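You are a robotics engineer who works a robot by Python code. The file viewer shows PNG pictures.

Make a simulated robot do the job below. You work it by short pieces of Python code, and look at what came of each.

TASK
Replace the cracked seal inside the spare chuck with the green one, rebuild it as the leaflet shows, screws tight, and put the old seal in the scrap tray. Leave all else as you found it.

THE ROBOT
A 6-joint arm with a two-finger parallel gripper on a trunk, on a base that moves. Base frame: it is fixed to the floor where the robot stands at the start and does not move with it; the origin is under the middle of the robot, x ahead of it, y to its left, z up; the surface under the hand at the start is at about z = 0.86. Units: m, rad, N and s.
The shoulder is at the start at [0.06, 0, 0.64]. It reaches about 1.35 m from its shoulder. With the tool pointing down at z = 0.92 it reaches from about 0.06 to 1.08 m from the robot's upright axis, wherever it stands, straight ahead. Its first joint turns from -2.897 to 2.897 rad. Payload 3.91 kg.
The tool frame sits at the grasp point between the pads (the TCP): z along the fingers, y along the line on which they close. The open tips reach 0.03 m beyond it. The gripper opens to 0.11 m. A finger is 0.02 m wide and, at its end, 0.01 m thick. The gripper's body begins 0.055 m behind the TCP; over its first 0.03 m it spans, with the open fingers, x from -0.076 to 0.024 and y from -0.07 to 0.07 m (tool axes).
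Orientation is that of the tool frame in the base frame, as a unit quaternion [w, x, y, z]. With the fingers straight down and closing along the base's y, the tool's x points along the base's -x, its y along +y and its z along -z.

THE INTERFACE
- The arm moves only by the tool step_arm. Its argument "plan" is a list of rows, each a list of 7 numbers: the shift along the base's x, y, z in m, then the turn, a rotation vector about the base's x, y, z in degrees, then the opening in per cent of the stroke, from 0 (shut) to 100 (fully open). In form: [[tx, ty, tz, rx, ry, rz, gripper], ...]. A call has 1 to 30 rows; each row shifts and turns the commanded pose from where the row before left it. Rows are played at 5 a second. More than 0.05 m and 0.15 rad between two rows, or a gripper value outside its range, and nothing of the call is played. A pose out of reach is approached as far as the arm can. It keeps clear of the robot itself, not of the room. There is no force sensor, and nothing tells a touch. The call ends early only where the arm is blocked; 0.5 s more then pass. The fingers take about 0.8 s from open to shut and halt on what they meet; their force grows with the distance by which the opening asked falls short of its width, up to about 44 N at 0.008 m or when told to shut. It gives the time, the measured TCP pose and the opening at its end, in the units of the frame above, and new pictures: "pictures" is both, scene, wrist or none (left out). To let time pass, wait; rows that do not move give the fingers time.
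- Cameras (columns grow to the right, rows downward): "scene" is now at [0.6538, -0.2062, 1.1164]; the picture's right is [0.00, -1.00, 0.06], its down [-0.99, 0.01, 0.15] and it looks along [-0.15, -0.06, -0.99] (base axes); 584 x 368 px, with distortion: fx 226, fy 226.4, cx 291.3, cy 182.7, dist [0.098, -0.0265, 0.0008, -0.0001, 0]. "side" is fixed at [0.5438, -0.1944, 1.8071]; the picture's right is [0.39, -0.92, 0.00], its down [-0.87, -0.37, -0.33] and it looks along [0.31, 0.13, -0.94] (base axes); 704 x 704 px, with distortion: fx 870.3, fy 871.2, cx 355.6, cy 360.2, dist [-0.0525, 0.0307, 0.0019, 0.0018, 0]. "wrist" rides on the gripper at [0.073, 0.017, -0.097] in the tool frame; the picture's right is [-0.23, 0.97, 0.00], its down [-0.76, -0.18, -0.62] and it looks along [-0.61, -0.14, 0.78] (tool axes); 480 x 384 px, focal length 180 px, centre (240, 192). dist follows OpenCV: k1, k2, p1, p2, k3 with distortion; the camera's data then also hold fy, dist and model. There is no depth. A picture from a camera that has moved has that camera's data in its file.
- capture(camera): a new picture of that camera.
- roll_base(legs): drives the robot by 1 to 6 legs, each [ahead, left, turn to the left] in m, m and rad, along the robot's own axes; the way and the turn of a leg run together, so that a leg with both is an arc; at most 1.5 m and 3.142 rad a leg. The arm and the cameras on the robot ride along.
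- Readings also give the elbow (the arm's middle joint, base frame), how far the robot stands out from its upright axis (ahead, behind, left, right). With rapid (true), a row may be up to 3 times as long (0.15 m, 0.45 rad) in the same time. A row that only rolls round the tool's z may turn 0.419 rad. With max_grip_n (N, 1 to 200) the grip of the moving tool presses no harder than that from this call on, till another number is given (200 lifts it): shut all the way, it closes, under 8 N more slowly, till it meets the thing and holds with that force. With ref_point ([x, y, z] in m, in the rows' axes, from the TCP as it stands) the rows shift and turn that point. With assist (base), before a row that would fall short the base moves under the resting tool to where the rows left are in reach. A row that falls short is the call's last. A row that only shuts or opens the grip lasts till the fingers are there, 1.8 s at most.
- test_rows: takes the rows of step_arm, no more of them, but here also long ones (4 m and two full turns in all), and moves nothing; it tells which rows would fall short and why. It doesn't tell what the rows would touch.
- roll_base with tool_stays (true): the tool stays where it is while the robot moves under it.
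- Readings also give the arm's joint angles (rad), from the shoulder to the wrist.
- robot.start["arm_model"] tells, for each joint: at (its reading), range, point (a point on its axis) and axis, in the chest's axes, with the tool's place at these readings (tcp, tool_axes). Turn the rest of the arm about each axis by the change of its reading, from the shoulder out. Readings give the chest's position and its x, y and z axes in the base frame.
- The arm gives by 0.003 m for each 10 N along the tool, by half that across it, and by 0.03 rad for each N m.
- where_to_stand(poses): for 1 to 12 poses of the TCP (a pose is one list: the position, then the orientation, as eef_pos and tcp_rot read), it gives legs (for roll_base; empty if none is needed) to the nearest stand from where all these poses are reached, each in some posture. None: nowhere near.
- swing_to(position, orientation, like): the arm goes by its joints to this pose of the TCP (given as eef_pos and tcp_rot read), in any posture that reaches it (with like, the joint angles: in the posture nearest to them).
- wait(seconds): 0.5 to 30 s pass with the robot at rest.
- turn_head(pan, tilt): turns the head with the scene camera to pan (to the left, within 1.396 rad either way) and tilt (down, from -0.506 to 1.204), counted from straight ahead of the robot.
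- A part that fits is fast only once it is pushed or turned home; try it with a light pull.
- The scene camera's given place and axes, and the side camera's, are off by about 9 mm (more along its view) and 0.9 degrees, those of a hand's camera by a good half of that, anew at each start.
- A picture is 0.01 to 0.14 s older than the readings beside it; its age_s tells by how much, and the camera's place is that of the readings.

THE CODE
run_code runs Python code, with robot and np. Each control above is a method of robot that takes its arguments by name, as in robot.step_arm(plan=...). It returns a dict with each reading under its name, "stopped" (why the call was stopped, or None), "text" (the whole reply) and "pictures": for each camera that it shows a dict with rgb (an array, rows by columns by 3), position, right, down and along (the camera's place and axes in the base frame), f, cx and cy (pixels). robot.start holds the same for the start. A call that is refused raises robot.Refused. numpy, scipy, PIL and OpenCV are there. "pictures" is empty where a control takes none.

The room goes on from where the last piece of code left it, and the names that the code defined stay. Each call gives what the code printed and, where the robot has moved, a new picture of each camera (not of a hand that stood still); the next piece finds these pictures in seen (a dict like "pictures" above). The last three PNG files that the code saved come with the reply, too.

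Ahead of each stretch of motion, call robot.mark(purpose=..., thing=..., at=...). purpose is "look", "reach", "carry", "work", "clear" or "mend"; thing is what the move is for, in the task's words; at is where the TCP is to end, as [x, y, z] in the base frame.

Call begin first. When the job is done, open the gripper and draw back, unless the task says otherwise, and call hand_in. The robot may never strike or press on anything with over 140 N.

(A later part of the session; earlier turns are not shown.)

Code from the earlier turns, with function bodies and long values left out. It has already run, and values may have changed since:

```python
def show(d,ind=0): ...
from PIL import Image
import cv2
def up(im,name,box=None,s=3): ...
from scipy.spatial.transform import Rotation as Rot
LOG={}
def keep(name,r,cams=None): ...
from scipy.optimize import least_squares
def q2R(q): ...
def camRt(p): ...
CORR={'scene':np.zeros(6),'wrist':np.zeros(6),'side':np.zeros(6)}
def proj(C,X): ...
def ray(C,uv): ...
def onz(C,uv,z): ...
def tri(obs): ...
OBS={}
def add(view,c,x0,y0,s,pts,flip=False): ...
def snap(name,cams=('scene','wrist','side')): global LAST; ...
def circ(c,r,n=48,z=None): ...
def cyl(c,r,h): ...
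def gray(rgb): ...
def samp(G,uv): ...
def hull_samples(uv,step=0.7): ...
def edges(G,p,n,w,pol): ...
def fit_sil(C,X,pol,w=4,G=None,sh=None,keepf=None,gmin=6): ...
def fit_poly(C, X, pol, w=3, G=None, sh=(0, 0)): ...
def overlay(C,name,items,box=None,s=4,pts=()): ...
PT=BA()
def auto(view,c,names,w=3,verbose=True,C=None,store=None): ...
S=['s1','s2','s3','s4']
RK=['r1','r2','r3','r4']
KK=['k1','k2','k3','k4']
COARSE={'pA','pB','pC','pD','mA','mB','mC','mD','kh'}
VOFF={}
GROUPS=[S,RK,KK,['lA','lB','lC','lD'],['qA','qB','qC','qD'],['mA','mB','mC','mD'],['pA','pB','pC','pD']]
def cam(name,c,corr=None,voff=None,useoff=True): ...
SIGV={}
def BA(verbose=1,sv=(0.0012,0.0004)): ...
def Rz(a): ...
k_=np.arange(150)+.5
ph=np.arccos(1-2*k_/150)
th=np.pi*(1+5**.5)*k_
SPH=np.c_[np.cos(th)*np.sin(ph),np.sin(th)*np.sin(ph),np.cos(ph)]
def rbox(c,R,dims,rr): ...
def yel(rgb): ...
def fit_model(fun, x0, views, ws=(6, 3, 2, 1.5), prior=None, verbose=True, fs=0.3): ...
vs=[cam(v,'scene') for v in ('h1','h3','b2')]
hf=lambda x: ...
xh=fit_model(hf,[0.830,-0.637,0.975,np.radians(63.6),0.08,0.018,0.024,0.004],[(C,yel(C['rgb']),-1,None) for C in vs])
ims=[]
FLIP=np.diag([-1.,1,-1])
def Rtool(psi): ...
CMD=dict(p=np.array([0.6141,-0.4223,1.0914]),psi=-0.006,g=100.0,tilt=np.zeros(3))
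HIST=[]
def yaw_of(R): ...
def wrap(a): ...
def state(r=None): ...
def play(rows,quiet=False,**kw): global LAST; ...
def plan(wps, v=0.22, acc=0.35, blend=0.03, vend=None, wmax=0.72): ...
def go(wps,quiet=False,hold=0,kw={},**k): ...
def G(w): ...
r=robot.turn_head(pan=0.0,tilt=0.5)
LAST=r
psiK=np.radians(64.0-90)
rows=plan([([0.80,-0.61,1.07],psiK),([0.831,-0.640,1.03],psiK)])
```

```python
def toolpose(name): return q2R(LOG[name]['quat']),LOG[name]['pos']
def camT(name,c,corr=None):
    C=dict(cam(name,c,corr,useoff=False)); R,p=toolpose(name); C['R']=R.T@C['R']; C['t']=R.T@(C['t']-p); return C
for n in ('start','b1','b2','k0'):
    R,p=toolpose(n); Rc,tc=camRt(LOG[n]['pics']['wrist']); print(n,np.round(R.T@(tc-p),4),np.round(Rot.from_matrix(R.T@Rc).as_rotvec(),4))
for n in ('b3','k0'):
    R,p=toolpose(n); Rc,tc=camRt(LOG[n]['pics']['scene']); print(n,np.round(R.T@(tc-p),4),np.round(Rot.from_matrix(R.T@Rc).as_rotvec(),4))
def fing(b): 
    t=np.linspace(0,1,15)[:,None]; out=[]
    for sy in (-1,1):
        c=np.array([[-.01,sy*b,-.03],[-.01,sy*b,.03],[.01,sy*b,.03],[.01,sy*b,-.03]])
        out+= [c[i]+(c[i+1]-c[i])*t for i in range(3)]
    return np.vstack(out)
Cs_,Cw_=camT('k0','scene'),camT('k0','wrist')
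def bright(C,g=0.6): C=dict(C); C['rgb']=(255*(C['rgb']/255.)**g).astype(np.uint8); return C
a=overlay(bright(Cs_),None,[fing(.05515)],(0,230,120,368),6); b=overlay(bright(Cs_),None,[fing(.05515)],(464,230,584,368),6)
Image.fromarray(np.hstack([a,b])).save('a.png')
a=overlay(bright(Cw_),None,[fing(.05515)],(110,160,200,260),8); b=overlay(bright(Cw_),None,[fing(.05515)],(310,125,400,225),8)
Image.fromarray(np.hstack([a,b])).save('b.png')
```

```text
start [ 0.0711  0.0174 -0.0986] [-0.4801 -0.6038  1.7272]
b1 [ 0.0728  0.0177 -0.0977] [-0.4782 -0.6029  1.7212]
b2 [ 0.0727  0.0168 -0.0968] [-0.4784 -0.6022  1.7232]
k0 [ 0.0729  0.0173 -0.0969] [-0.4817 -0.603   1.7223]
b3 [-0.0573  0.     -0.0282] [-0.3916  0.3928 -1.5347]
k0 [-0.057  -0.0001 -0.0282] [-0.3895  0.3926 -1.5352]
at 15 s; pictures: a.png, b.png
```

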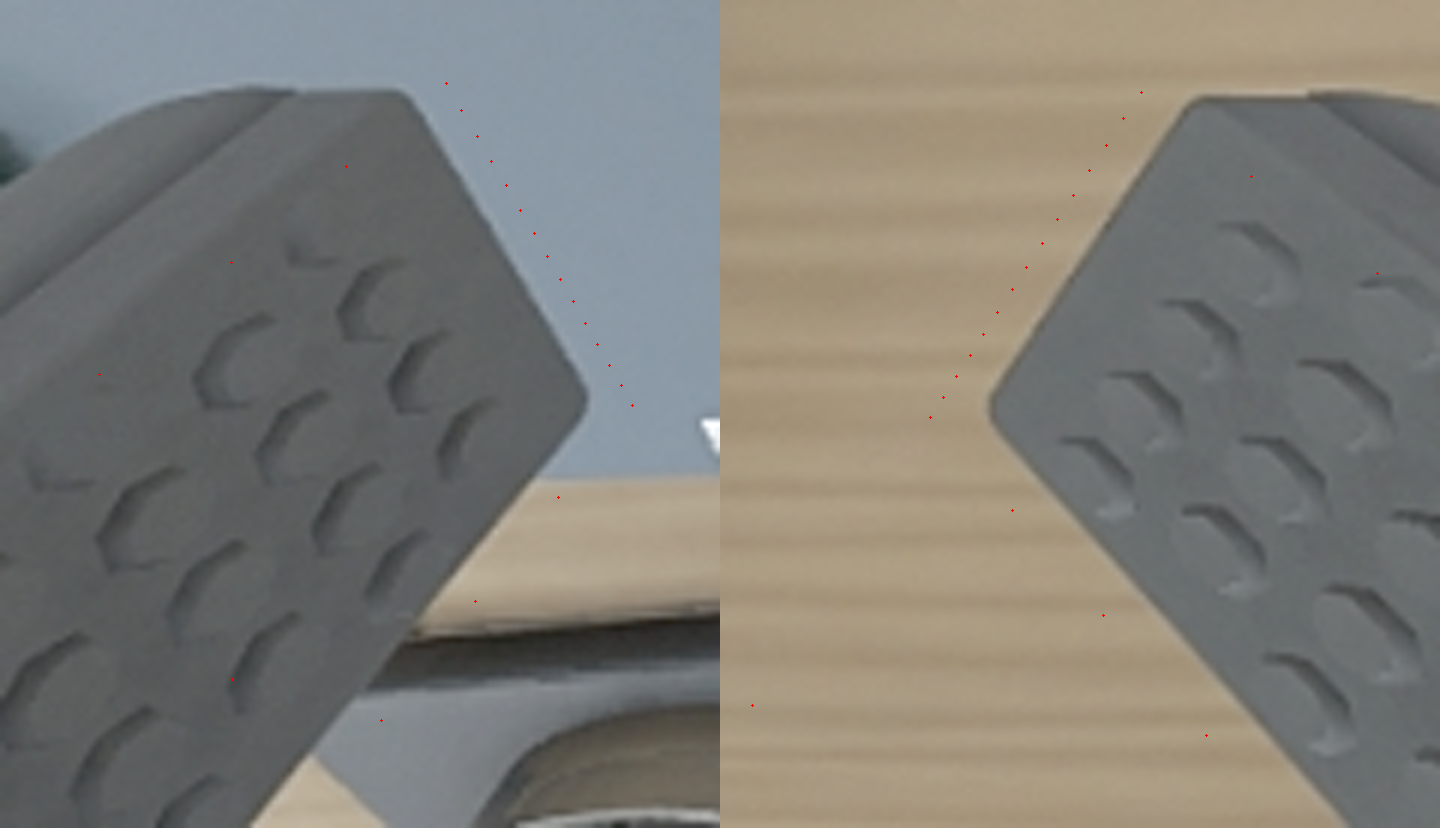

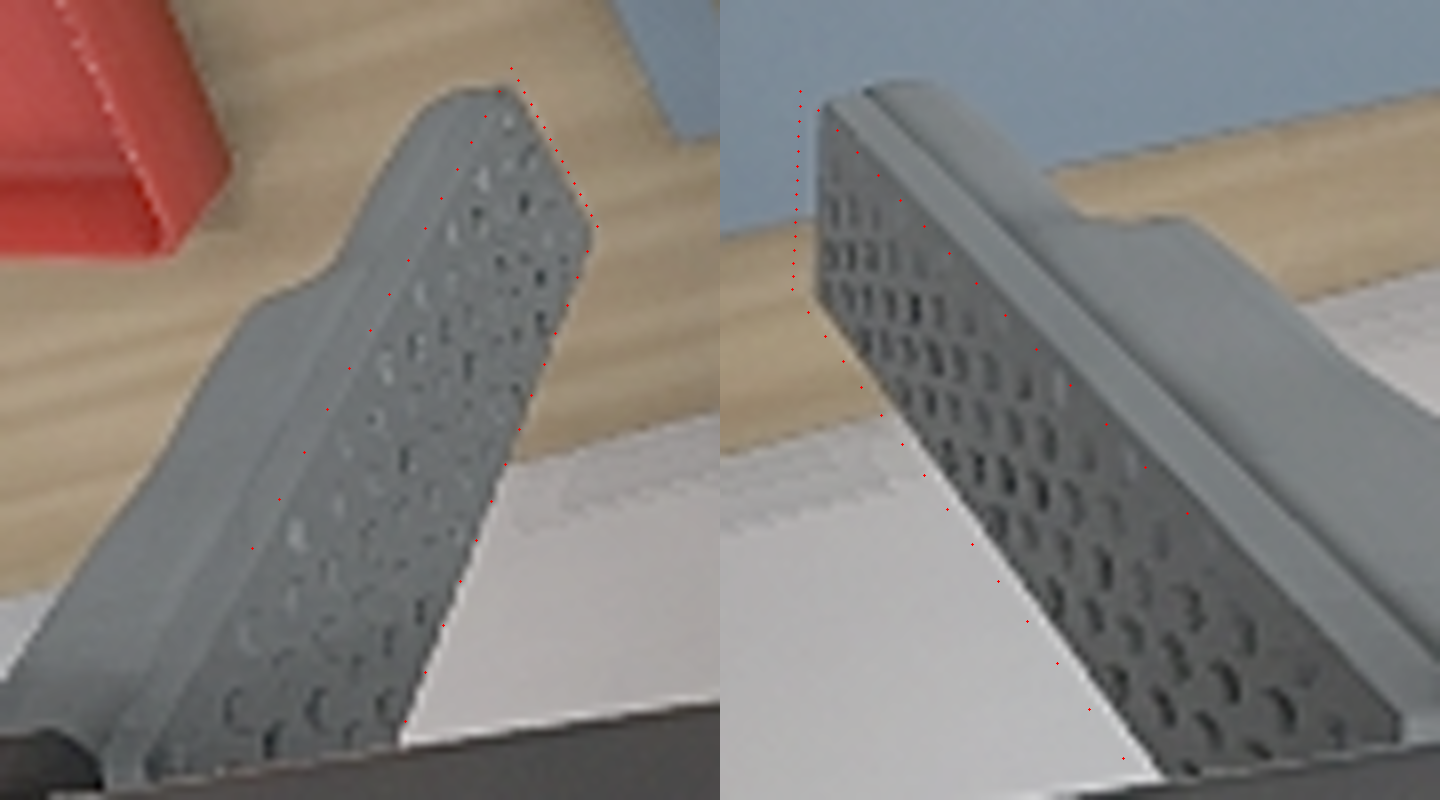

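```python
FC={(-1,1):dict(scene=(403/6,230+90/6),wrist=(310+97/8,125+298/8)),
    (1,1):dict(scene=(594/6,230+402/6),wrist=(310+102/8,125+102/8)),
    (-1,-1):dict(scene=(464+474/6,230+96/6),wrist=(110+598/8,160+235/8)),
    (1,-1):dict(scene=(464+263/6,230+408/6),wrist=(110+512/8,160+85/8))}
def fcheck():
    for k,v in FC.items():
        X,res=tri([(camT('k0',c),np.array(v[c])) for c in v]); print(k,np.round(X*1000,2),np.round(res,2))
fcheck()
auto('b3','scene',S+['boss','r3','r4'],w=4)
auto('k0','scene',RK+['k4','lab'],w=4); auto('k0','wrist',['k2','k3','k4'],w=3)
BA(1); fcheck()
```

```text
(-1, 1) [-10.23  56.3   29.47] [-0.32 -0.05 -1.21 -0.75]
(1, 1) [ 9.12 56.35 29.65] [-0.26 -0.04 -0.75 -0.38]
(-1, -1) [-10.87 -55.64  28.91] [-0.14  0.   -0.46  0.61]
(1, -1) [  8.28 -56.13  29.31] [-0.16  0.01 -0.42  0.47]
b3 scene s1 [-1.15 -0.84 -0.27] dr mm -0.27 0.1 0.98 
b3 scene s2 [-0.68 -0.59 -0.2 ] dr mm -0.18 0.07 1.0 
b3 scene s3 [-0.49 -0.33 -0.3 ] dr mm -0.30 0.11 1.0 
b3 scene s4 [-0.76 -0.49 -0.2 ] dr mm -0.22 0.1 0.79 
b3 scene boss [ 0.38 -0.96 -1.11] dr mm -1.05 0.19 0.71 
b3 scene r4 [ 0.17 -0.59  0.22] dr mm 0.29 0.06 0.84 
k0 scene r1 [ 0.46 -0.6   0.07] dr mm 0.08 0.06 1.0 
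k0 scene r2 [ 0.58 -0.54  0.04] dr mm 0.05 0.09 1.0 
k0 scene r3 [ 0.64 -0.48  0.01] dr mm 0.02 0.05 1.0 
k0 scene r4 [ 0.57 -0.46  0.02] dr mm 0.02 0.08 1.0 
k0 scene k4 [ 0.63 -1.9   0.24] dr mm 0.26 0.15 0.9 
k0 scene lab [[0.1, -0.5], [0.5, -0.7], [0.1, -0.3], [0.3, -0.3]]
k0 wrist k2 [0.55 0.02 0.11] dr mm 0.24 0.07 1.0 
k0 wrist k3 [ 0.07  0.55 -0.22] dr mm -0.43 0.17 0.95 
k0 wrist k4 [ 0.54  0.   -0.16] dr mm -0.28 0.13 1.0 
scene [ 1.  -4.9 -2.4 -3.  -1.1 16.2] +- [1.5 1.1 0.7 1.  0.8 0.4]
wrist [ 0.5 -3.9  5.9 -4.5 -0.8  7.3] +- [1.9 1.2 1.  1.  0.6 0.5]
side [ -8.9   6.8 -11.9  -3.7   2.6  -1.6] +- [2.  2.1 1.3 2.2 2.  1.5]
b1 [-0.6  0.3 -0.3 -0.2 -0.1 -0.2] {'scene': 0.5}
b2 [ 0.7 -0.1  0.3  0.3  0.2  0.5] {'scene': 0.3, 'wrist': 0.5}
b3 [-0.7  0.4 -0.2 -0.1 -0.2 -0.2] {'scene': 0.4}
h1 [ 0.7 -0.4  0.2  0.1  0.3  0.1] {'scene': 0.5}
h2 [-0.1  0.3 -0.1 -0.1 -0.  -0. ] {'scene': 0.4}
h3 [-0.2 -0.4 -0.   0.1  0.2  0.2] {'scene': 0.5}
h4 [-0.3 -0.3 -0.5 -0.1 -0.3 -0. ] {'scene': 0.6}
k0 [ 0.1 -0.5 -0.5  0.1  0.1 -0.1] {'scene': 0.3, 'wrist': 1.1}
start [ 0.   0.6  0.6 -0.1 -0.2 -0.2] {'scene': 0.6, 'wrist': 0.5, 'side': 0.5}
S0 [ 0.8 -0.9  1.2 -0.7 -0.4 -0.3] {}
s1 [ 0.6504 -0.2584  0.9471]; s2 [ 0.6323 -0.3059  0.947 ]; s3 [ 0.5848 -0.2878  0.9471]; s4 [ 0.6028 -0.2403  0.9471]; boss [ 0.6175 -0.2731  0.9545]; r2 [ 0.712  -0.5538  0.8874]; r3 [ 0.6921 -0.5941  0.8874]; r4 [ 0.6722 -0.6346  0.8873]; gp [ 0.839  -0.2984  0.8797]; bp [ 0.9238 -0.3405  0.8728]; k1 [ 1.0134 -0.3624  0.8737]; k2 [ 0.9913 -0.4073  0.8737]; k3 [ 0.9693 -0.4519  0.8737]; k4 [ 0.9469 -0.4969  0.8737]; r1 [ 0.732  -0.5134  0.8873]; kh [ 0.8315 -0.6406  0.9092]
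sd s1 [0.67 1.24 0.99]
(-1, 1) [-9.79 56.43 29.89] [-0.22 -0.04 -0.81 -0.5 ]
(1, 1) [ 9.52 56.44 30.07] [-0.13 -0.02 -0.36 -0.18]
(-1, -1) [-10.44 -55.39  29.44] [-0.17  0.01 -0.56  0.74]
(1, -1) [  8.68 -55.84  29.8 ] [-0.2   0.01 -0.53  0.61]
at 15 s; pictures: none, as the robot has not moved
```

```python
EXTRA=[]
def finger_res(corr,e):
    res=[]
    for c in ('scene','wrist'):
        C=camT('k0',c,corr)
        X=np.array([[k[0]*e[0],k[1]*e[1],e[2]] for k in FC]); U=np.array([FC[k][c] for k in FC])
        res.append((proj(C,X)-U).ravel()/(0.8 if c=='scene' else 0.5))
    res.append([(e[2]-0.0299)/0.0004])
    return np.concatenate(res)
EX=np.array([0.0096,0.056,0.03])
def BA(verbose=1,sv=(0.001,0.0003)):
    global EX
    names=[k for k in OBS if len(OBS[k])>=2]
    for k in names:
        if k not in PT: PT[k]=tri([(cam(v,c),uv) for (v,c),uv in OBS[k].items()])[0]
    cs=['scene','wrist','side']; byv={}
    for i,k in enumerate(names):
        for vc,uv in OBS[k].items(): byv.setdefault(vc,[]).append((i,uv,0.9 if k in COARSE else (0.6 if k=='boss' else 0.35 if k[0] in 'lqk' else 0.18)))
    byv={vc:(np.array([a[0] for a in L]),np.array([a[1] for a in L]),np.array([a[2] for a in L])) for vc,L in byv.items()}
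    vs=sorted({v for v,c in byv if c!='side'})+['S0']; nv=len(vs)
    sig=np.array([SIGV.get(v,[0.003]*3+[0.002]*3 if v=='S0' else [sv[0]]*3+[sv[1]]*3) for v in vs])
    Gr=[[names.index(k) for k in g if k in names] for g in GROUPS]
    def f(x):
        e_=x[-3:]; x=x[:-3]
        corr={c:x[6*i:6*i+6] for i,c in enumerate(cs)}; V=x[18:18+6*nv].reshape(-1,6); X=x[18+6*nv:].reshape(-1,3); vo=dict(zip(vs,V)); res=[]
        for vc,(I,U,sg) in byv.items():
            e=(proj(cam(*vc,corr,vo),X[I])-U)/sg[:,None]; e=e.ravel(); res.append(e/(1+(e/2.5)**2)**.25)
        res.append(x[:18]/np.array(([.012]*3+[.009]*3)+([.007]*3+[.005]*3)+([.012]*3+[.008]*3)))
        res.append((V/sig).ravel()); res.append(finger_res(corr,e_))
        for g in Gr:
            if len(g)>1: res.append((X[g,2]-X[g,2].mean())/0.00015)
        return np.concatenate(res)
    x0=np.concatenate([CORR[c] for c in cs]+[VOFF.get(v,np.zeros(6)) for v in vs]+[PT[k] for k in names]+[EX])
    s=least_squares(f,x0,x_scale=1e-3,max_nfev=8); EX=s.x[-3:]
    for i,c in enumerate(cs): CORR[c]=s.x[6*i:6*i+6]
    VOFF.update(dict(zip(vs,s.x[18:18+6*nv].reshape(-1,6))))
    PT.update(dict(zip(names,s.x[18+6*nv:-3].reshape(-1,3))))
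    sd=np.sqrt(np.diag(np.linalg.inv(s.jac.T@s.jac)))
    if verbose:
        for i,c in enumerate(cs): print(c,np.round(CORR[c]*1000,1),'+-',np.round(sd[6*i:6*i+6]*1000,1))
        for v in vs:
            if verbose>1 or v[0] not in 'hbS': print(v,np.round(VOFF[v]*1000,1),{c:round(float(np.sqrt(np.mean(((proj(cam(v,c),np.array([PT[names[i]] for i in byv[(v,c)][0]]))-byv[(v,c)][1])/byv[(v,c)][2][:,None])**2))),1) for c in cs if (v,c) in byv})
        print('; '.join('%s %s'%(k,np.round(PT[k],4)) for k in names if verbose>1 or k[0] not in 'lqmp'))
        i=names.index('s1'); print('sd s1',np.round(sd[18+6*nv+3*i:][:3]*1000,2),'fingers',np.round(EX*1000,2))
for k in ('k2','k3','k4'):
    for c in ('scene','wrist'): pass
BA(1); fcheck()
vs=[cam('k0','scene'),cam('k0','wrist'),cam('b2','scene'),cam('h3','scene')]
hf=lambda x:[rbox(x[:3],Rot.from_rotvec([x[8],x[9],0]).as_matrix()@Rz(x[3]),x[4:7],x[7])]
xh=fit_model(hf,np.r_[xh[:8],0,0],[(C,yel(C['rgb']),-1,None) for C in vs],prior=lambda x:x[8:]/0.03)
print(np.degrees(xh[3]))
R,p=toolpose('k0'); print('handle in tool',R.T@(xh[:3]-p))
```

```text
scene [ 0.5 -5.3 -1.7 -2.8 -0.8 16.2] +- [1.3 1.  0.6 0.1 0.2 0.2]
wrist [ 0.9 -2.4  7.6 -5.4 -0.9  6.9] +- [1.5 1.  1.  0.3 0.4 0.3]
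side [ -9.2   6.9 -10.8  -3.6   2.5  -1.9] +- [1.9 2.  1.3 1.9 1.8 1.3]
k0 [-0.3 -0.3 -0.2  0.1 -0.1 -0.2] {'scene': 0.4, 'wrist': 0.8}
start [-0.4  0.4  0.4 -0.  -0.  -0.2] {'scene': 0.4, 'wrist': 0.6, 'side': 0.4}
s1 [ 0.6501 -0.2585  0.9473]; s2 [ 0.6319 -0.306   0.9473]; s3 [ 0.5844 -0.2879  0.9473]; s4 [ 0.6025 -0.2404  0.9473]; boss [ 0.6172 -0.2732  0.9548]; r2 [ 0.7115 -0.5539  0.8875]; r3 [ 0.6916 -0.5942  0.8875]; r4 [ 0.6716 -0.6347  0.8875]; gp [ 0.8385 -0.2986  0.8803]; bp [ 0.9234 -0.3408  0.8732]; k1 [ 1.0129 -0.3628  0.874 ]; k2 [ 0.9908 -0.4075  0.8741]; k3 [ 0.9687 -0.4521  0.874 ]; k4 [ 0.9464 -0.4972  0.874 ]; r1 [ 0.7316 -0.5135  0.8875]; kh [ 0.8309 -0.6405  0.9095]
sd s1 [0.29 0.41 0.51] fingers [ 9.58 56.2  29.78]
(-1, 1) [-9.56 56.14 29.67] [-0.14 -0.02 -0.54 -0.33]
(1, 1) [ 9.78 56.2  29.86] [-0.01 -0.   -0.02 -0.01]
(-1, -1) [ -9.86 -55.86  29.5 ] [-0.13  0.   -0.45  0.59]
(1, -1) [  9.3  -56.26  29.81] [-0.14  0.01 -0.38  0.44]
fit [ 8.3070e-01 -6.4090e-01  9.6980e-01  1.1182e+00  8.1500e-02  1.9500e-02
  2.0300e-02  7.4000e-03  3.0000e-04  2.7000e-03] med res 0.18 n 778 [198, 200, 200, 178]
64.06611221333465
handle in tool [-0.00015498 -0.0027971   0.06241433]
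at 15 s; pictures: none, as the robot has not moved
```

```python
def meas():
    R=q2R(LAST['tcp_rot']); rv=Rot.from_matrix(R@Rtool(CMD['psi']).T).as_rotvec()
    return np.array(LAST['eef_pos']),rv
BIAS=dict(p=np.zeros(3),r=np.zeros(3))
def rebias():
    p,rv=meas(); BIAS['p']=p-CMD['p']; BIAS['r']=rv
def mv(wps,level=False,quiet=False,hold=0,kw={},tilt=None,**k):
    # waypoints are wanted measured poses
    w2=[]
    for w in wps:
        w=list(w)+[None]*(3-len(w)); w2.append((np.array(w[0],float)-BIAS['p'],w[1],w[2]))
    rows=plan(w2,**k); n=max(1,len(rows)//2)
    t=-BIAS['r'][:2] if level else (np.zeros(2) if tilt is None else np.array(tilt))
    for i in range(n): rows[i][3:5]=np.degrees(t)/n
    if level: BIAS['r']=np.zeros(3)
    rows+=[[0,0,0,0,0,0,rows[-1][6]]]*hold
    return play(rows,quiet,**kw)
def grip(w,n=1,**kw): return play([[0,0,0,0,0,0,G(w)]]*n,**kw)
rebias()
robot.mark(purpose="reach",thing="hex key",at=[0.8307,-0.6409,0.980])
mv([([0.8307,-0.6409,0.980],psiK,G(0.094))],level=True,v=0.08)
snap('k1',('scene','wrist'))
vs=[camT('k1','scene'),camT('k1','wrist')]
R,p=toolpose('k1'); print('pred',R.T@(xh[:3]-p))
ht=lambda x:[rbox(x[:3],Rot.from_rotvec(x[3:6]).as_matrix(),[0.0186,0.0805,0.019],0.006)]
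for C in vs: overlay(C,('a' if C is vs[0] else 'b')+'.png',[ht(np.r_[R.T@(xh[:3]-p),0,0,0])[0],np.array([[0,0,z] for z in np.linspace(0,.11,23)])],None if C is vs[0] else (100,60,400,260),2.7 if C is vs[0] else 5)
```

```text
pos [0.8279, -0.6432, 0.9794] psi -26.0 | err mm [-1.7 -0.8  1.6] rot mrad [-1. -6. -0.] | open 0.0944 j6 -0.08 t 17.2 
pred [-0.0014186   0.00329319  0.00962864]
at 17 s; pictures: scene, wrist, side, a.png, b.png
```

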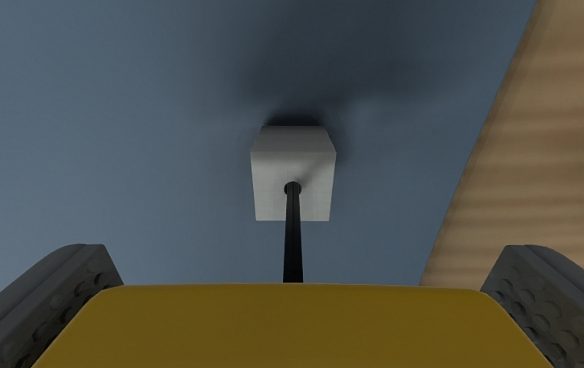

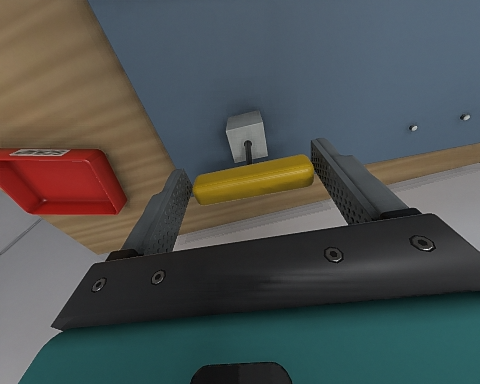

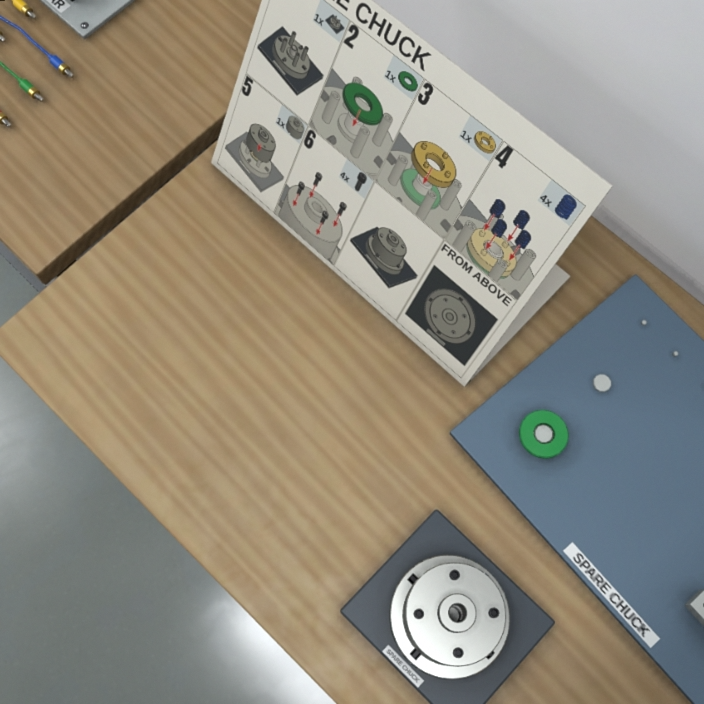

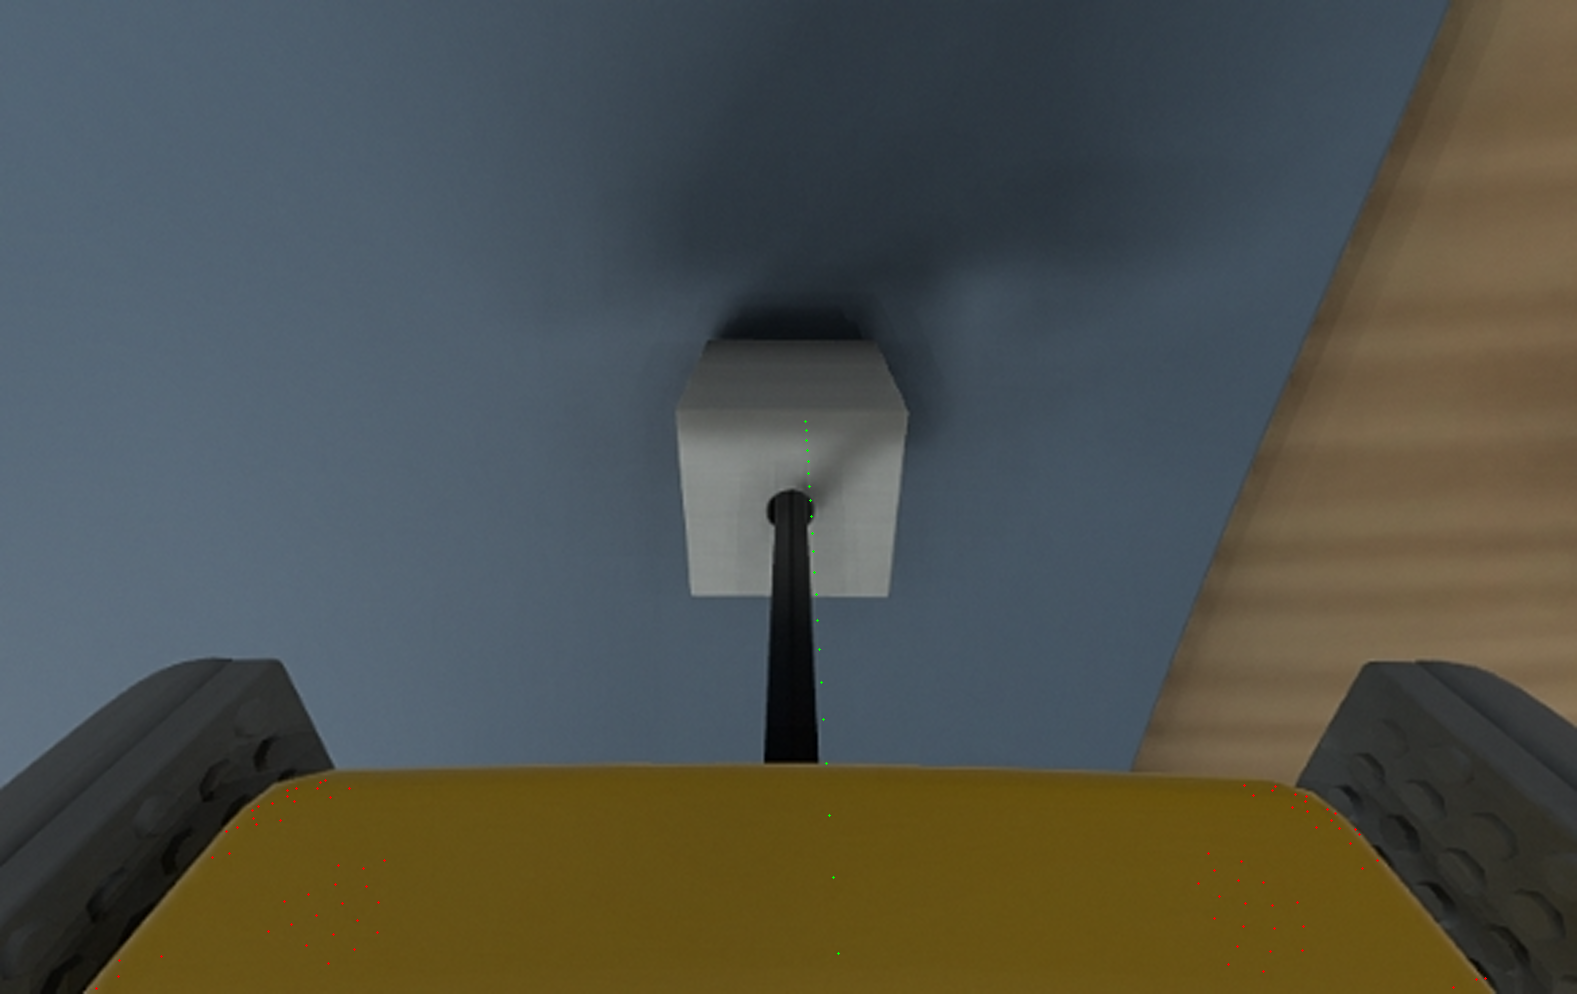

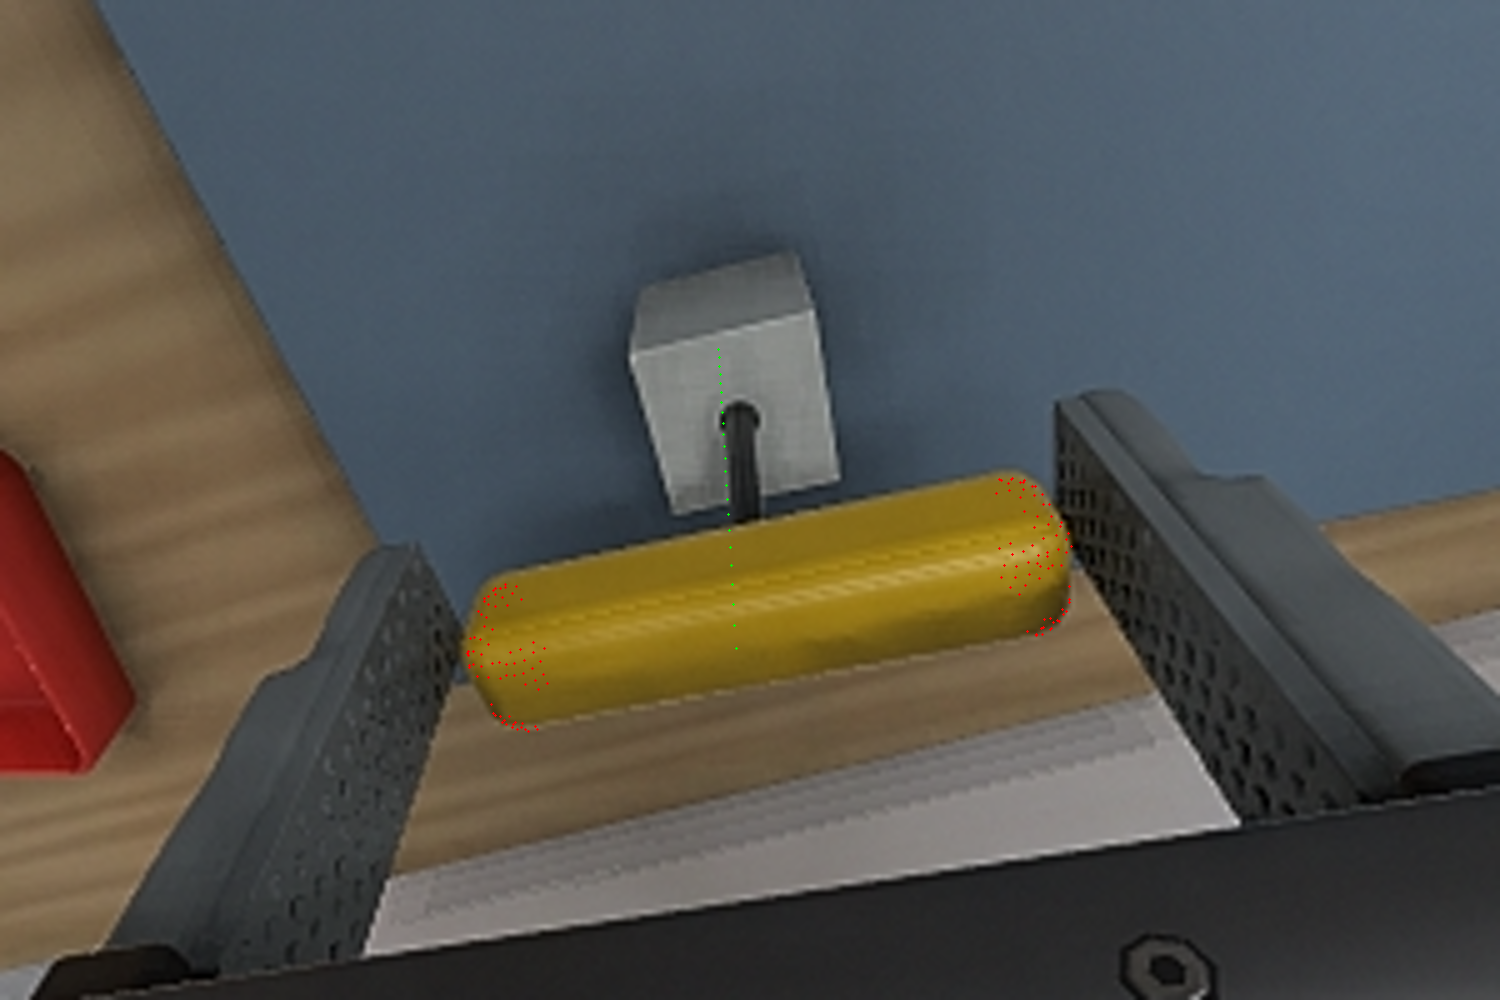

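```python
print(LAST['text'])
rebias()
mv([([0.8307,-0.6409,0.980],psiK,G(0.088))],level=True,v=0.03,hold=1)
print(LAST['joint angles'],LAST['chest axes'])
snap('k2',('scene','wrist'))
R,p=toolpose('k2'); print('pred',R.T@(xh[:3]-p))
```

```text
clock: 17.2
eef_pos: [0.8279, -0.6432, 0.9794]
tcp_rot: [0.003, 0.225, 0.974, 0.0]
opening: 0.0944
joint angles: [0.531, 0.4, 0.0, 1.216, 0.003, 1.518, -0.084]
elbow: [0.3523, -0.3557, 1.1687]
joints allow a turn about the tool's z of: [2.967, -2.793]
robot x, y, heading: [0.0573, -0.2196, -0.008]
stands out: [0.888, 0.305, 0.305, 0.497]
chest position: [0.1178, -0.2204, 0.6394]
chest axes: [[1.0, -0.0061, -0.0044], [0.0061, 1.0, 0.002], [0.0044, -0.0021, 1.0]]
head pan, tilt: [-0.002, 0.501]
pos [0.831, -0.6398, 0.9813] psi -26.0 | err mm [-1.4  0.3  2.9] rot mrad [-1. -4. -0.] | open 0.0879 j6 -0.08 t 17.8 
[0.527, 0.401, 0.0, 1.211, 0.003, 1.522, -0.079] [[1.0, -0.0061, -0.0045], [0.0061, 1.0, 0.002], [0.0045, -0.002, 1.0]]
pred [-0.00013533 -0.00111937  0.01151534]
at 18 s; pictures: scene, wrist, side
```

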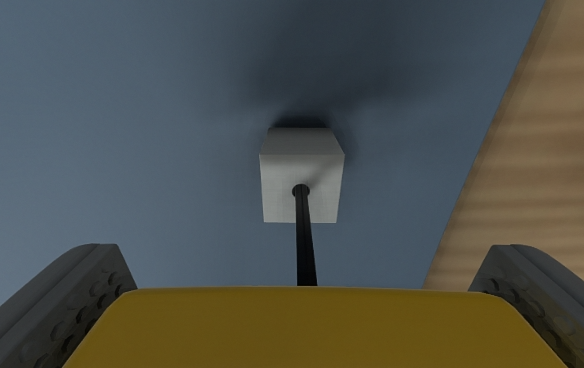

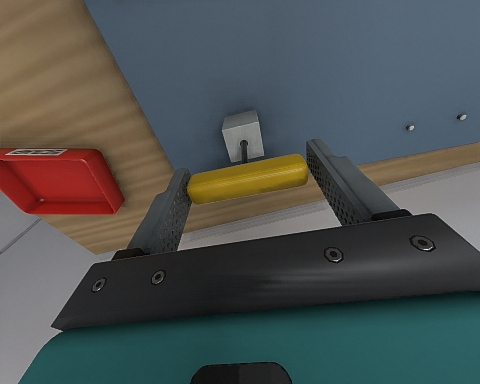

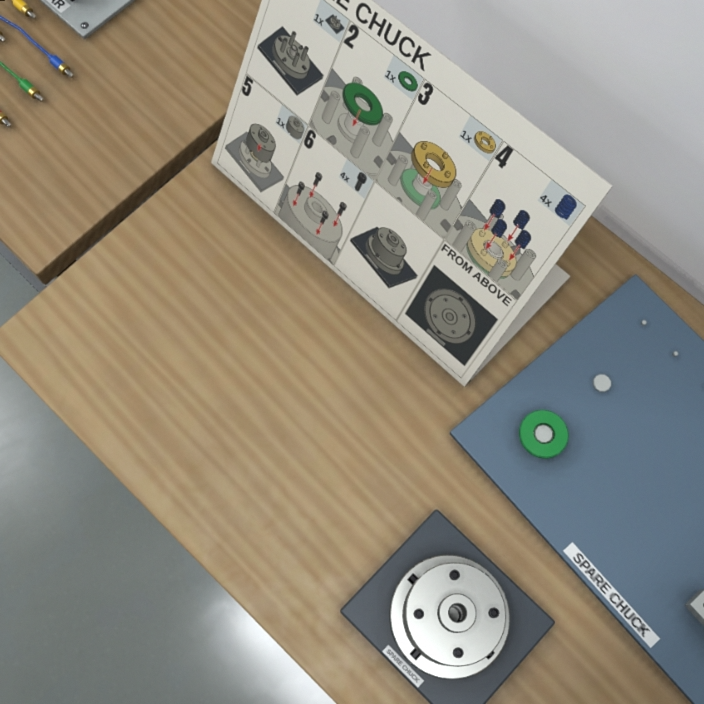

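```python
for i in range(2):
    LAST=robot.wait(seconds=0.5); print(state(),LAST['joint angles'])
```

```text
pos [0.8314, -0.6397, 0.9816] psi -26.0 | err mm [-1.   0.4  3.2] rot mrad [-1. -4. -0.] | open 0.0879 j6 -0.08 t 18.3  [0.527, 0.403, 0.0, 1.21, 0.003, 1.522, -0.079]
pos [0.8313, -0.6398, 0.9816] psi -26.0 | err mm [-1.1  0.3  3.2] rot mrad [-1. -4. -0.] | open 0.0879 j6 -0.08 t 18.8  [0.527, 0.403, 0.0, 1.21, 0.003, 1.522, -0.079]
at 19 s; pictures: scene, wrist, side
```

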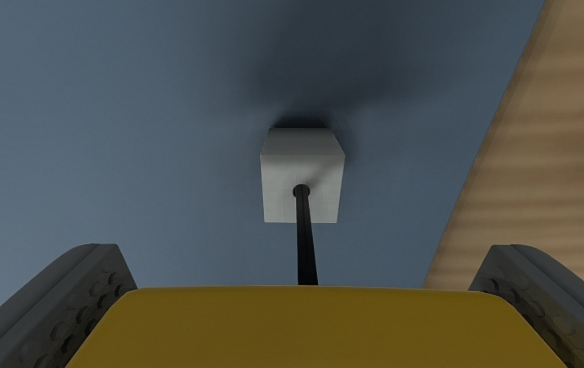

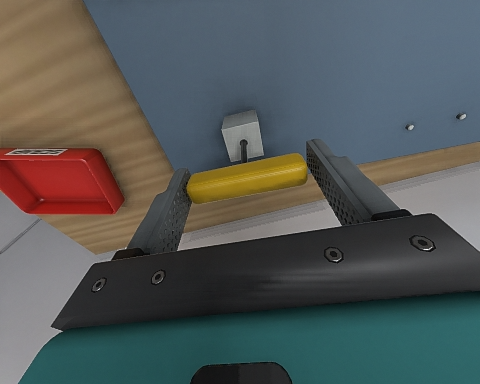

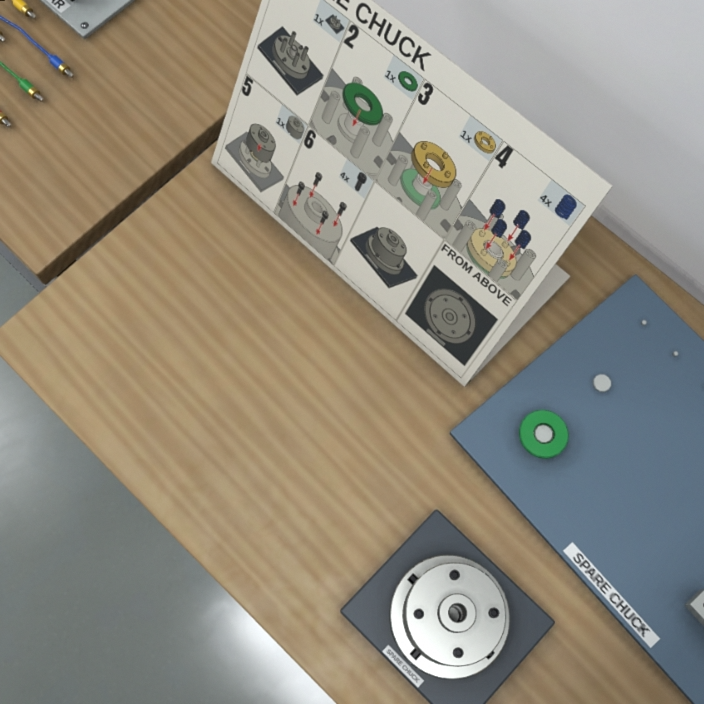

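```python
robot.mark(purpose="reach",thing="hex key",at=[0.8313,-0.6398,0.9816])
grip(0.0)
KEYPOSE=dict(p=np.array(LAST['eef_pos']),cmd=CMD['p'].copy(),psi=CMD['psi'],q=LAST['tcp_rot'])
snap('k3',('scene','wrist'))
rebias()
robot.mark(purpose="carry",thing="hex key",at=[0.8313,-0.6398,1.04])
mv([(KEYPOSE['p']+[0,0,0.055],None,0)],v=0.1)
snap('k4',('scene','wrist'))
for c,box,s in (('scene',(220,100,380,300),6),('wrist',(190,90,300,200),9)):
    overlay(bright(camT('k4',c)),c+'.png',[np.array([[0,0,z] for z in np.linspace(0,.11,12)])],box,s)
```

```text
pos [0.8305, -0.64, 0.9803] psi -25.9 | err mm [-1.9  0.1  1.9] rot mrad [0. 0. 2.] | open 0.0791 j6 -0.08 t 20.3 
pos [0.8305, -0.6401, 1.0361] psi -25.9 | err mm [-1.9  0.   2.7] rot mrad [-2.  0.  2.] | open 0.0791 j6 -0.08 t 21.9
at 22 s; pictures: scene, wrist, side, scene.png, wrist.png
```

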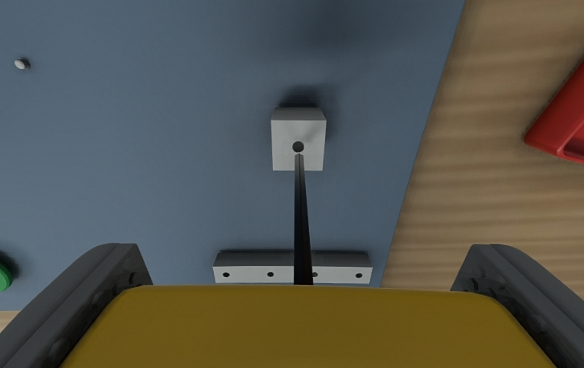

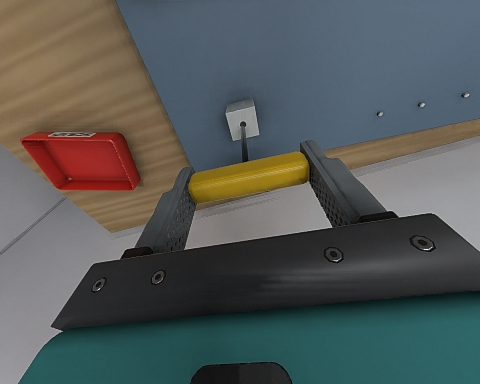

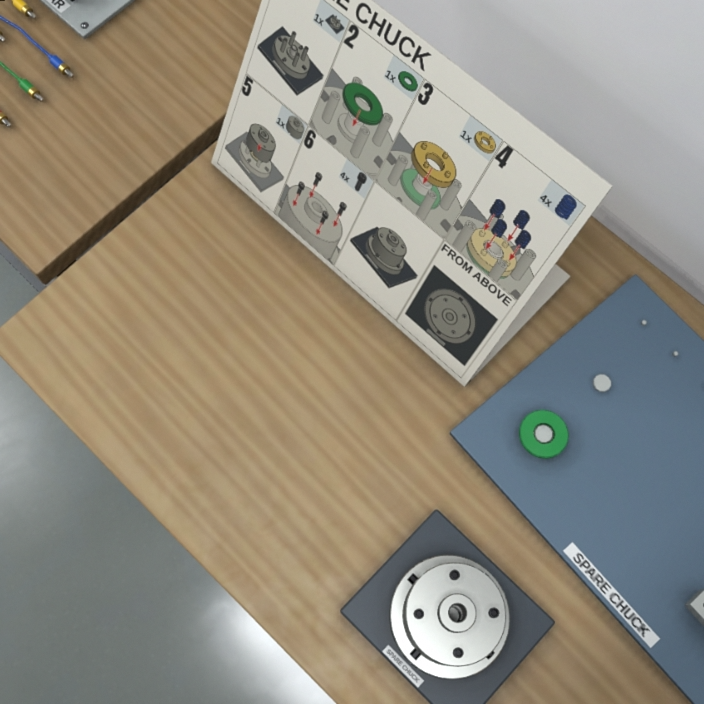

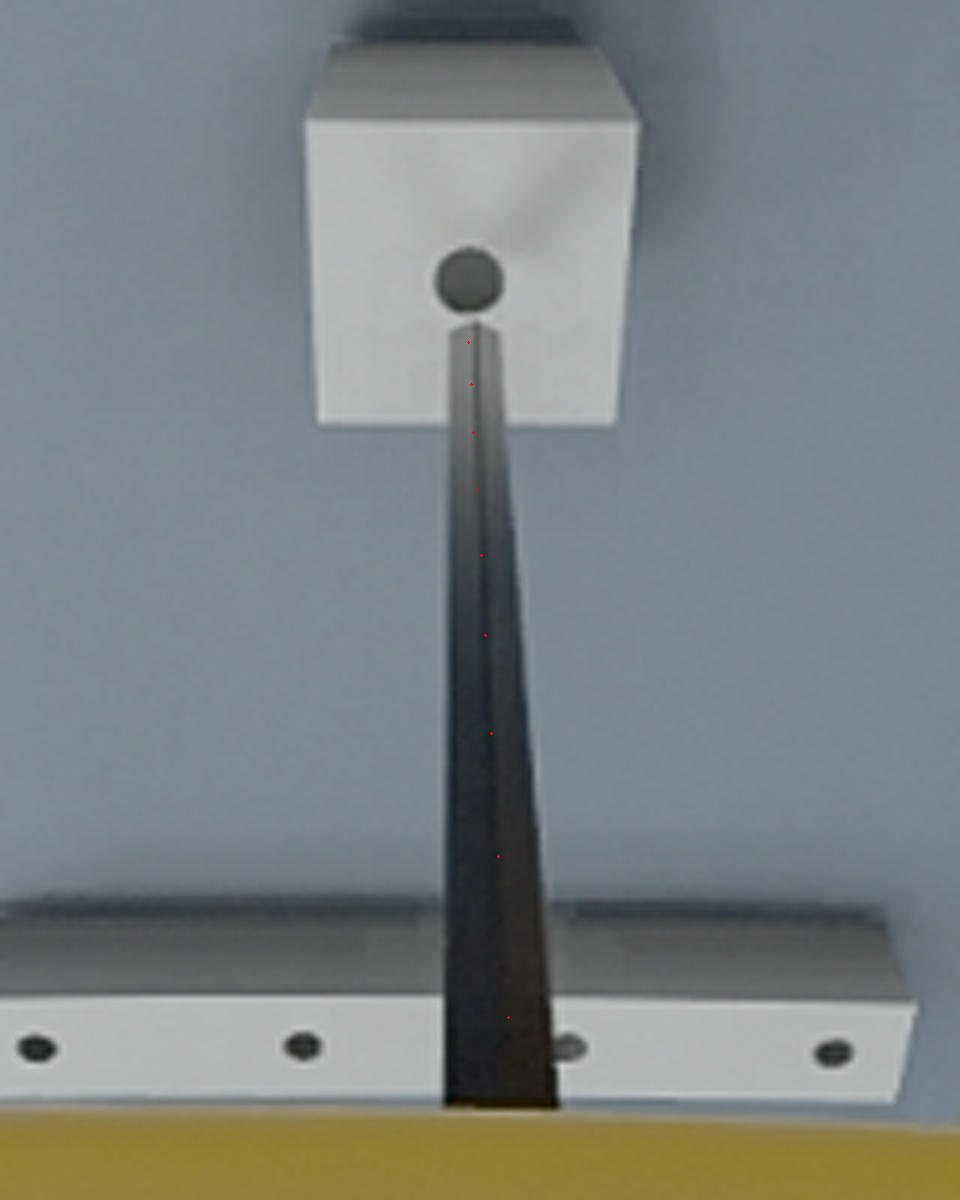

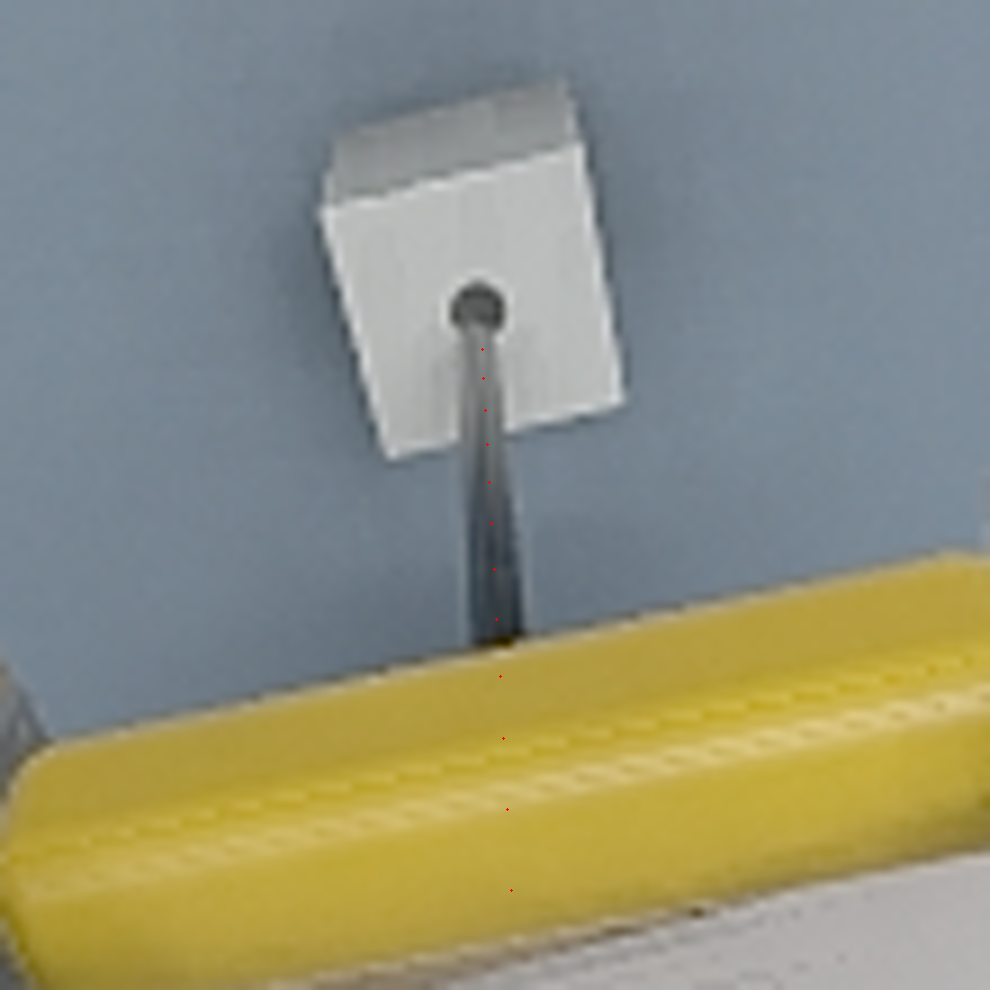

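```python
Cs_,Cw_=camT('k4','scene'),camT('k4','wrist')
for z in (0.109,0.1103):
    a=onz(Cs_,np.array([299.3,153.3]),z); b=onz(Cs_,np.array([295.0,155.7]),z); c=onz(Cs_,np.array([303.3,155.5]),z)
    print(z,np.round(a*1000,2),np.round(b*1000,2),np.round(c*1000,2))
def rectify(C,c,half=0.008,n=240,psi=0.0):
    # top view, up = +x (turned by psi), left = +y
    t=(np.arange(n)+.5)/n*2*half-half; a,b=np.meshgrid(-t,-t,indexing='ij')
    X=np.array(c)+np.stack([a,b,0*a],-1)@Rz(psi).T; uv=proj(C,X)
    return cv2.remap(C['rgb'],(uv[...,0]-.5).astype(np.float32),(uv[...,1]-.5).astype(np.float32),cv2.INTER_CUBIC)
def stretch(im,lo=0,hi=90): return np.clip((im.astype(float)-lo)/(hi-lo)*255,0,255).astype(np.uint8)
rowsI=[]
for v in ('start','h3','h4','b3'):
    C=cam(v,'scene'); rowsI.append(np.hstack([stretch(rectify(C,PT[k],0.007,280)) for k in S]))
Image.fromarray(np.vstack(rowsI)).save('a.png')
print(np.degrees(np.arctan2(*(PT['s1']-PT['s4']+PT['s2']-PT['s3'])[1::-1])))
```

```text
0.109 [ -2.74  -0.61 109.  ] [ -1.28   1.85 109.  ] [ -1.39  -2.94 109.  ]
0.1103 [ -2.24  -0.65 110.3 ] [ -0.75   1.83 110.3 ] [ -0.87  -3.01 110.3 ]
-20.89368784122276
at 22 s; pictures: a.png
```

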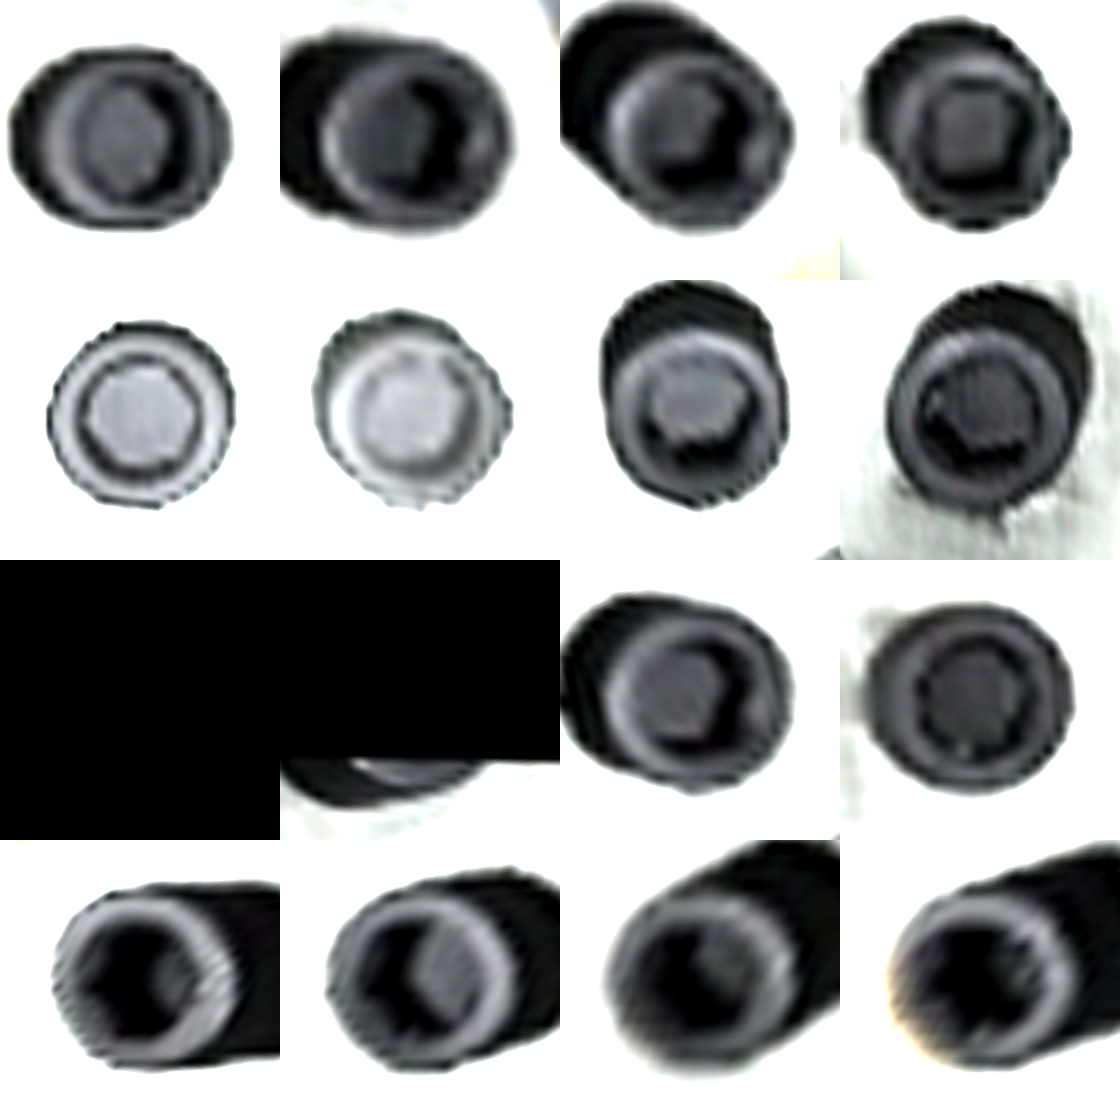

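```python
TIP=np.array([0.0005,-0.0006,0.110])
def tcp_for(tip,psi,off=None): return np.array(tip)-Rtool(psi)@(TIP if off is None else off)
psi0=np.radians(-141)
tgt=tcp_for(PT['s2']+[0,0,0.010],psi0)
print(CMD['tilt'])
BIAS['p']=np.array([-0.001,0.0005,0.0015])
robot.mark(purpose="carry",thing="hex key to the first screw",at=tgt.tolist())
mv([([0.80,-0.59,1.075],np.radians(-40)),([0.645,-0.33,1.09],np.radians(-135)),(tgt,psi0)],tilt=-CMD['tilt'][:2],blend=0.05,hold=2)
print(LAST['text'])
snap('a0',('scene','wrist'))
def viewtip(name,items=(),tip=None,hs=60,hw=33):
    ims=[]; R,p=toolpose(name); X=p+R@(TIP if tip is None else tip)
    for c,h in (('scene',hs),('wrist',hw)):
        C=cam(name,c); u=np.round(proj(C,X)); s=780/(2*h)
        im=overlay(bright(C,.7),None,list(items),(u[0]-h,u[1]-h,u[0]+h,u[1]+h),s); o=np.zeros((780,780,3),np.uint8); o[:im.shape[0],:im.shape[1]]=im[:780,:780]; ims.append(o)
    Image.fromarray(np.hstack(ims)).save('tip.png')
def hexa(c,R,af=0.0049):
    a=np.arange(6)*np.pi/3; return c+(np.c_[np.cos(a),np.sin(a),0*a]*af/np.sqrt(3))@R.T
R,p=toolpose('a0')
viewtip('a0',[circ(PT['s2'],.005,24),hexa(p+R@TIP,R)])
auto('a0','scene',S+['boss']); auto('a0','wrist',S+['boss']);
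```

```text
[-0.00194941  0.00045006  0.        ]
pos [0.6316, -0.3048, 1.069] psi -141.0 | err mm [-1.3  2.5  3.2] rot mrad [1. 3. 0.] | open 0.0791 j6 2.30 t 26.6 
clock: 26.6
eef_pos: [0.6316, -0.3048, 1.069]
tcp_rot: [-0.001, 0.943, 0.334, -0.001]
opening: 0.0791
joint angles: [0.157, -0.126, 0.0, 1.703, 0.0, 1.564, 2.297]
elbow: [0.0883, -0.215, 1.2332]
joints allow a turn about the tool's z of: [0.698, -5.236]
robot x, y, heading: [0.0573, -0.2196, -0.008]
stands out: [0.669, 0.305, 0.305, 0.305]
chest position: [0.1179, -0.2185, 0.6389]
chest axes: [[1.0, -0.0061, -0.0024], [0.0061, 1.0, 0.0002], [0.0024, -0.0002, 1.0]]
head pan, tilt: [-0.002, 0.501]
a0 scene s1 [-2.57 -0.38 -0.25] dr mm -0.19 0.1 1.0 
a0 scene s2 [-2.94 -0.55 -0.16] dr mm -0.10 0.1 0.92 
a0 scene s3 [-3.09 -0.85 -0.29] dr mm -0.18 0.09 1.0 
a0 scene s4 [-2.62 -0.46 -0.28] dr mm -0.20 0.15 1.0 
a0 scene boss [-2.65  0.    0.32] dr mm 0.21 0.07 0.99 
a0 wrist s1 [ 0.01 -1.72 -0.21] dr mm -0.26 0.14 1.0 
a0 wrist s2 [ 0.29 -1.49 -0.16] dr mm -0.20 0.11 0.79 
a0 wrist s3 [-0.04 -1.18 -0.26] dr mm -0.35 0.08 1.0 
a0 wrist s4 [-0.22 -1.48 -0.18] dr mm -0.23 0.1 1.0 
a0 wrist boss [-0.06 -1.33  0.05] dr mm 0.06 0.09 0.93
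at 27 s; pictures: scene, wrist, side, tip.png
```

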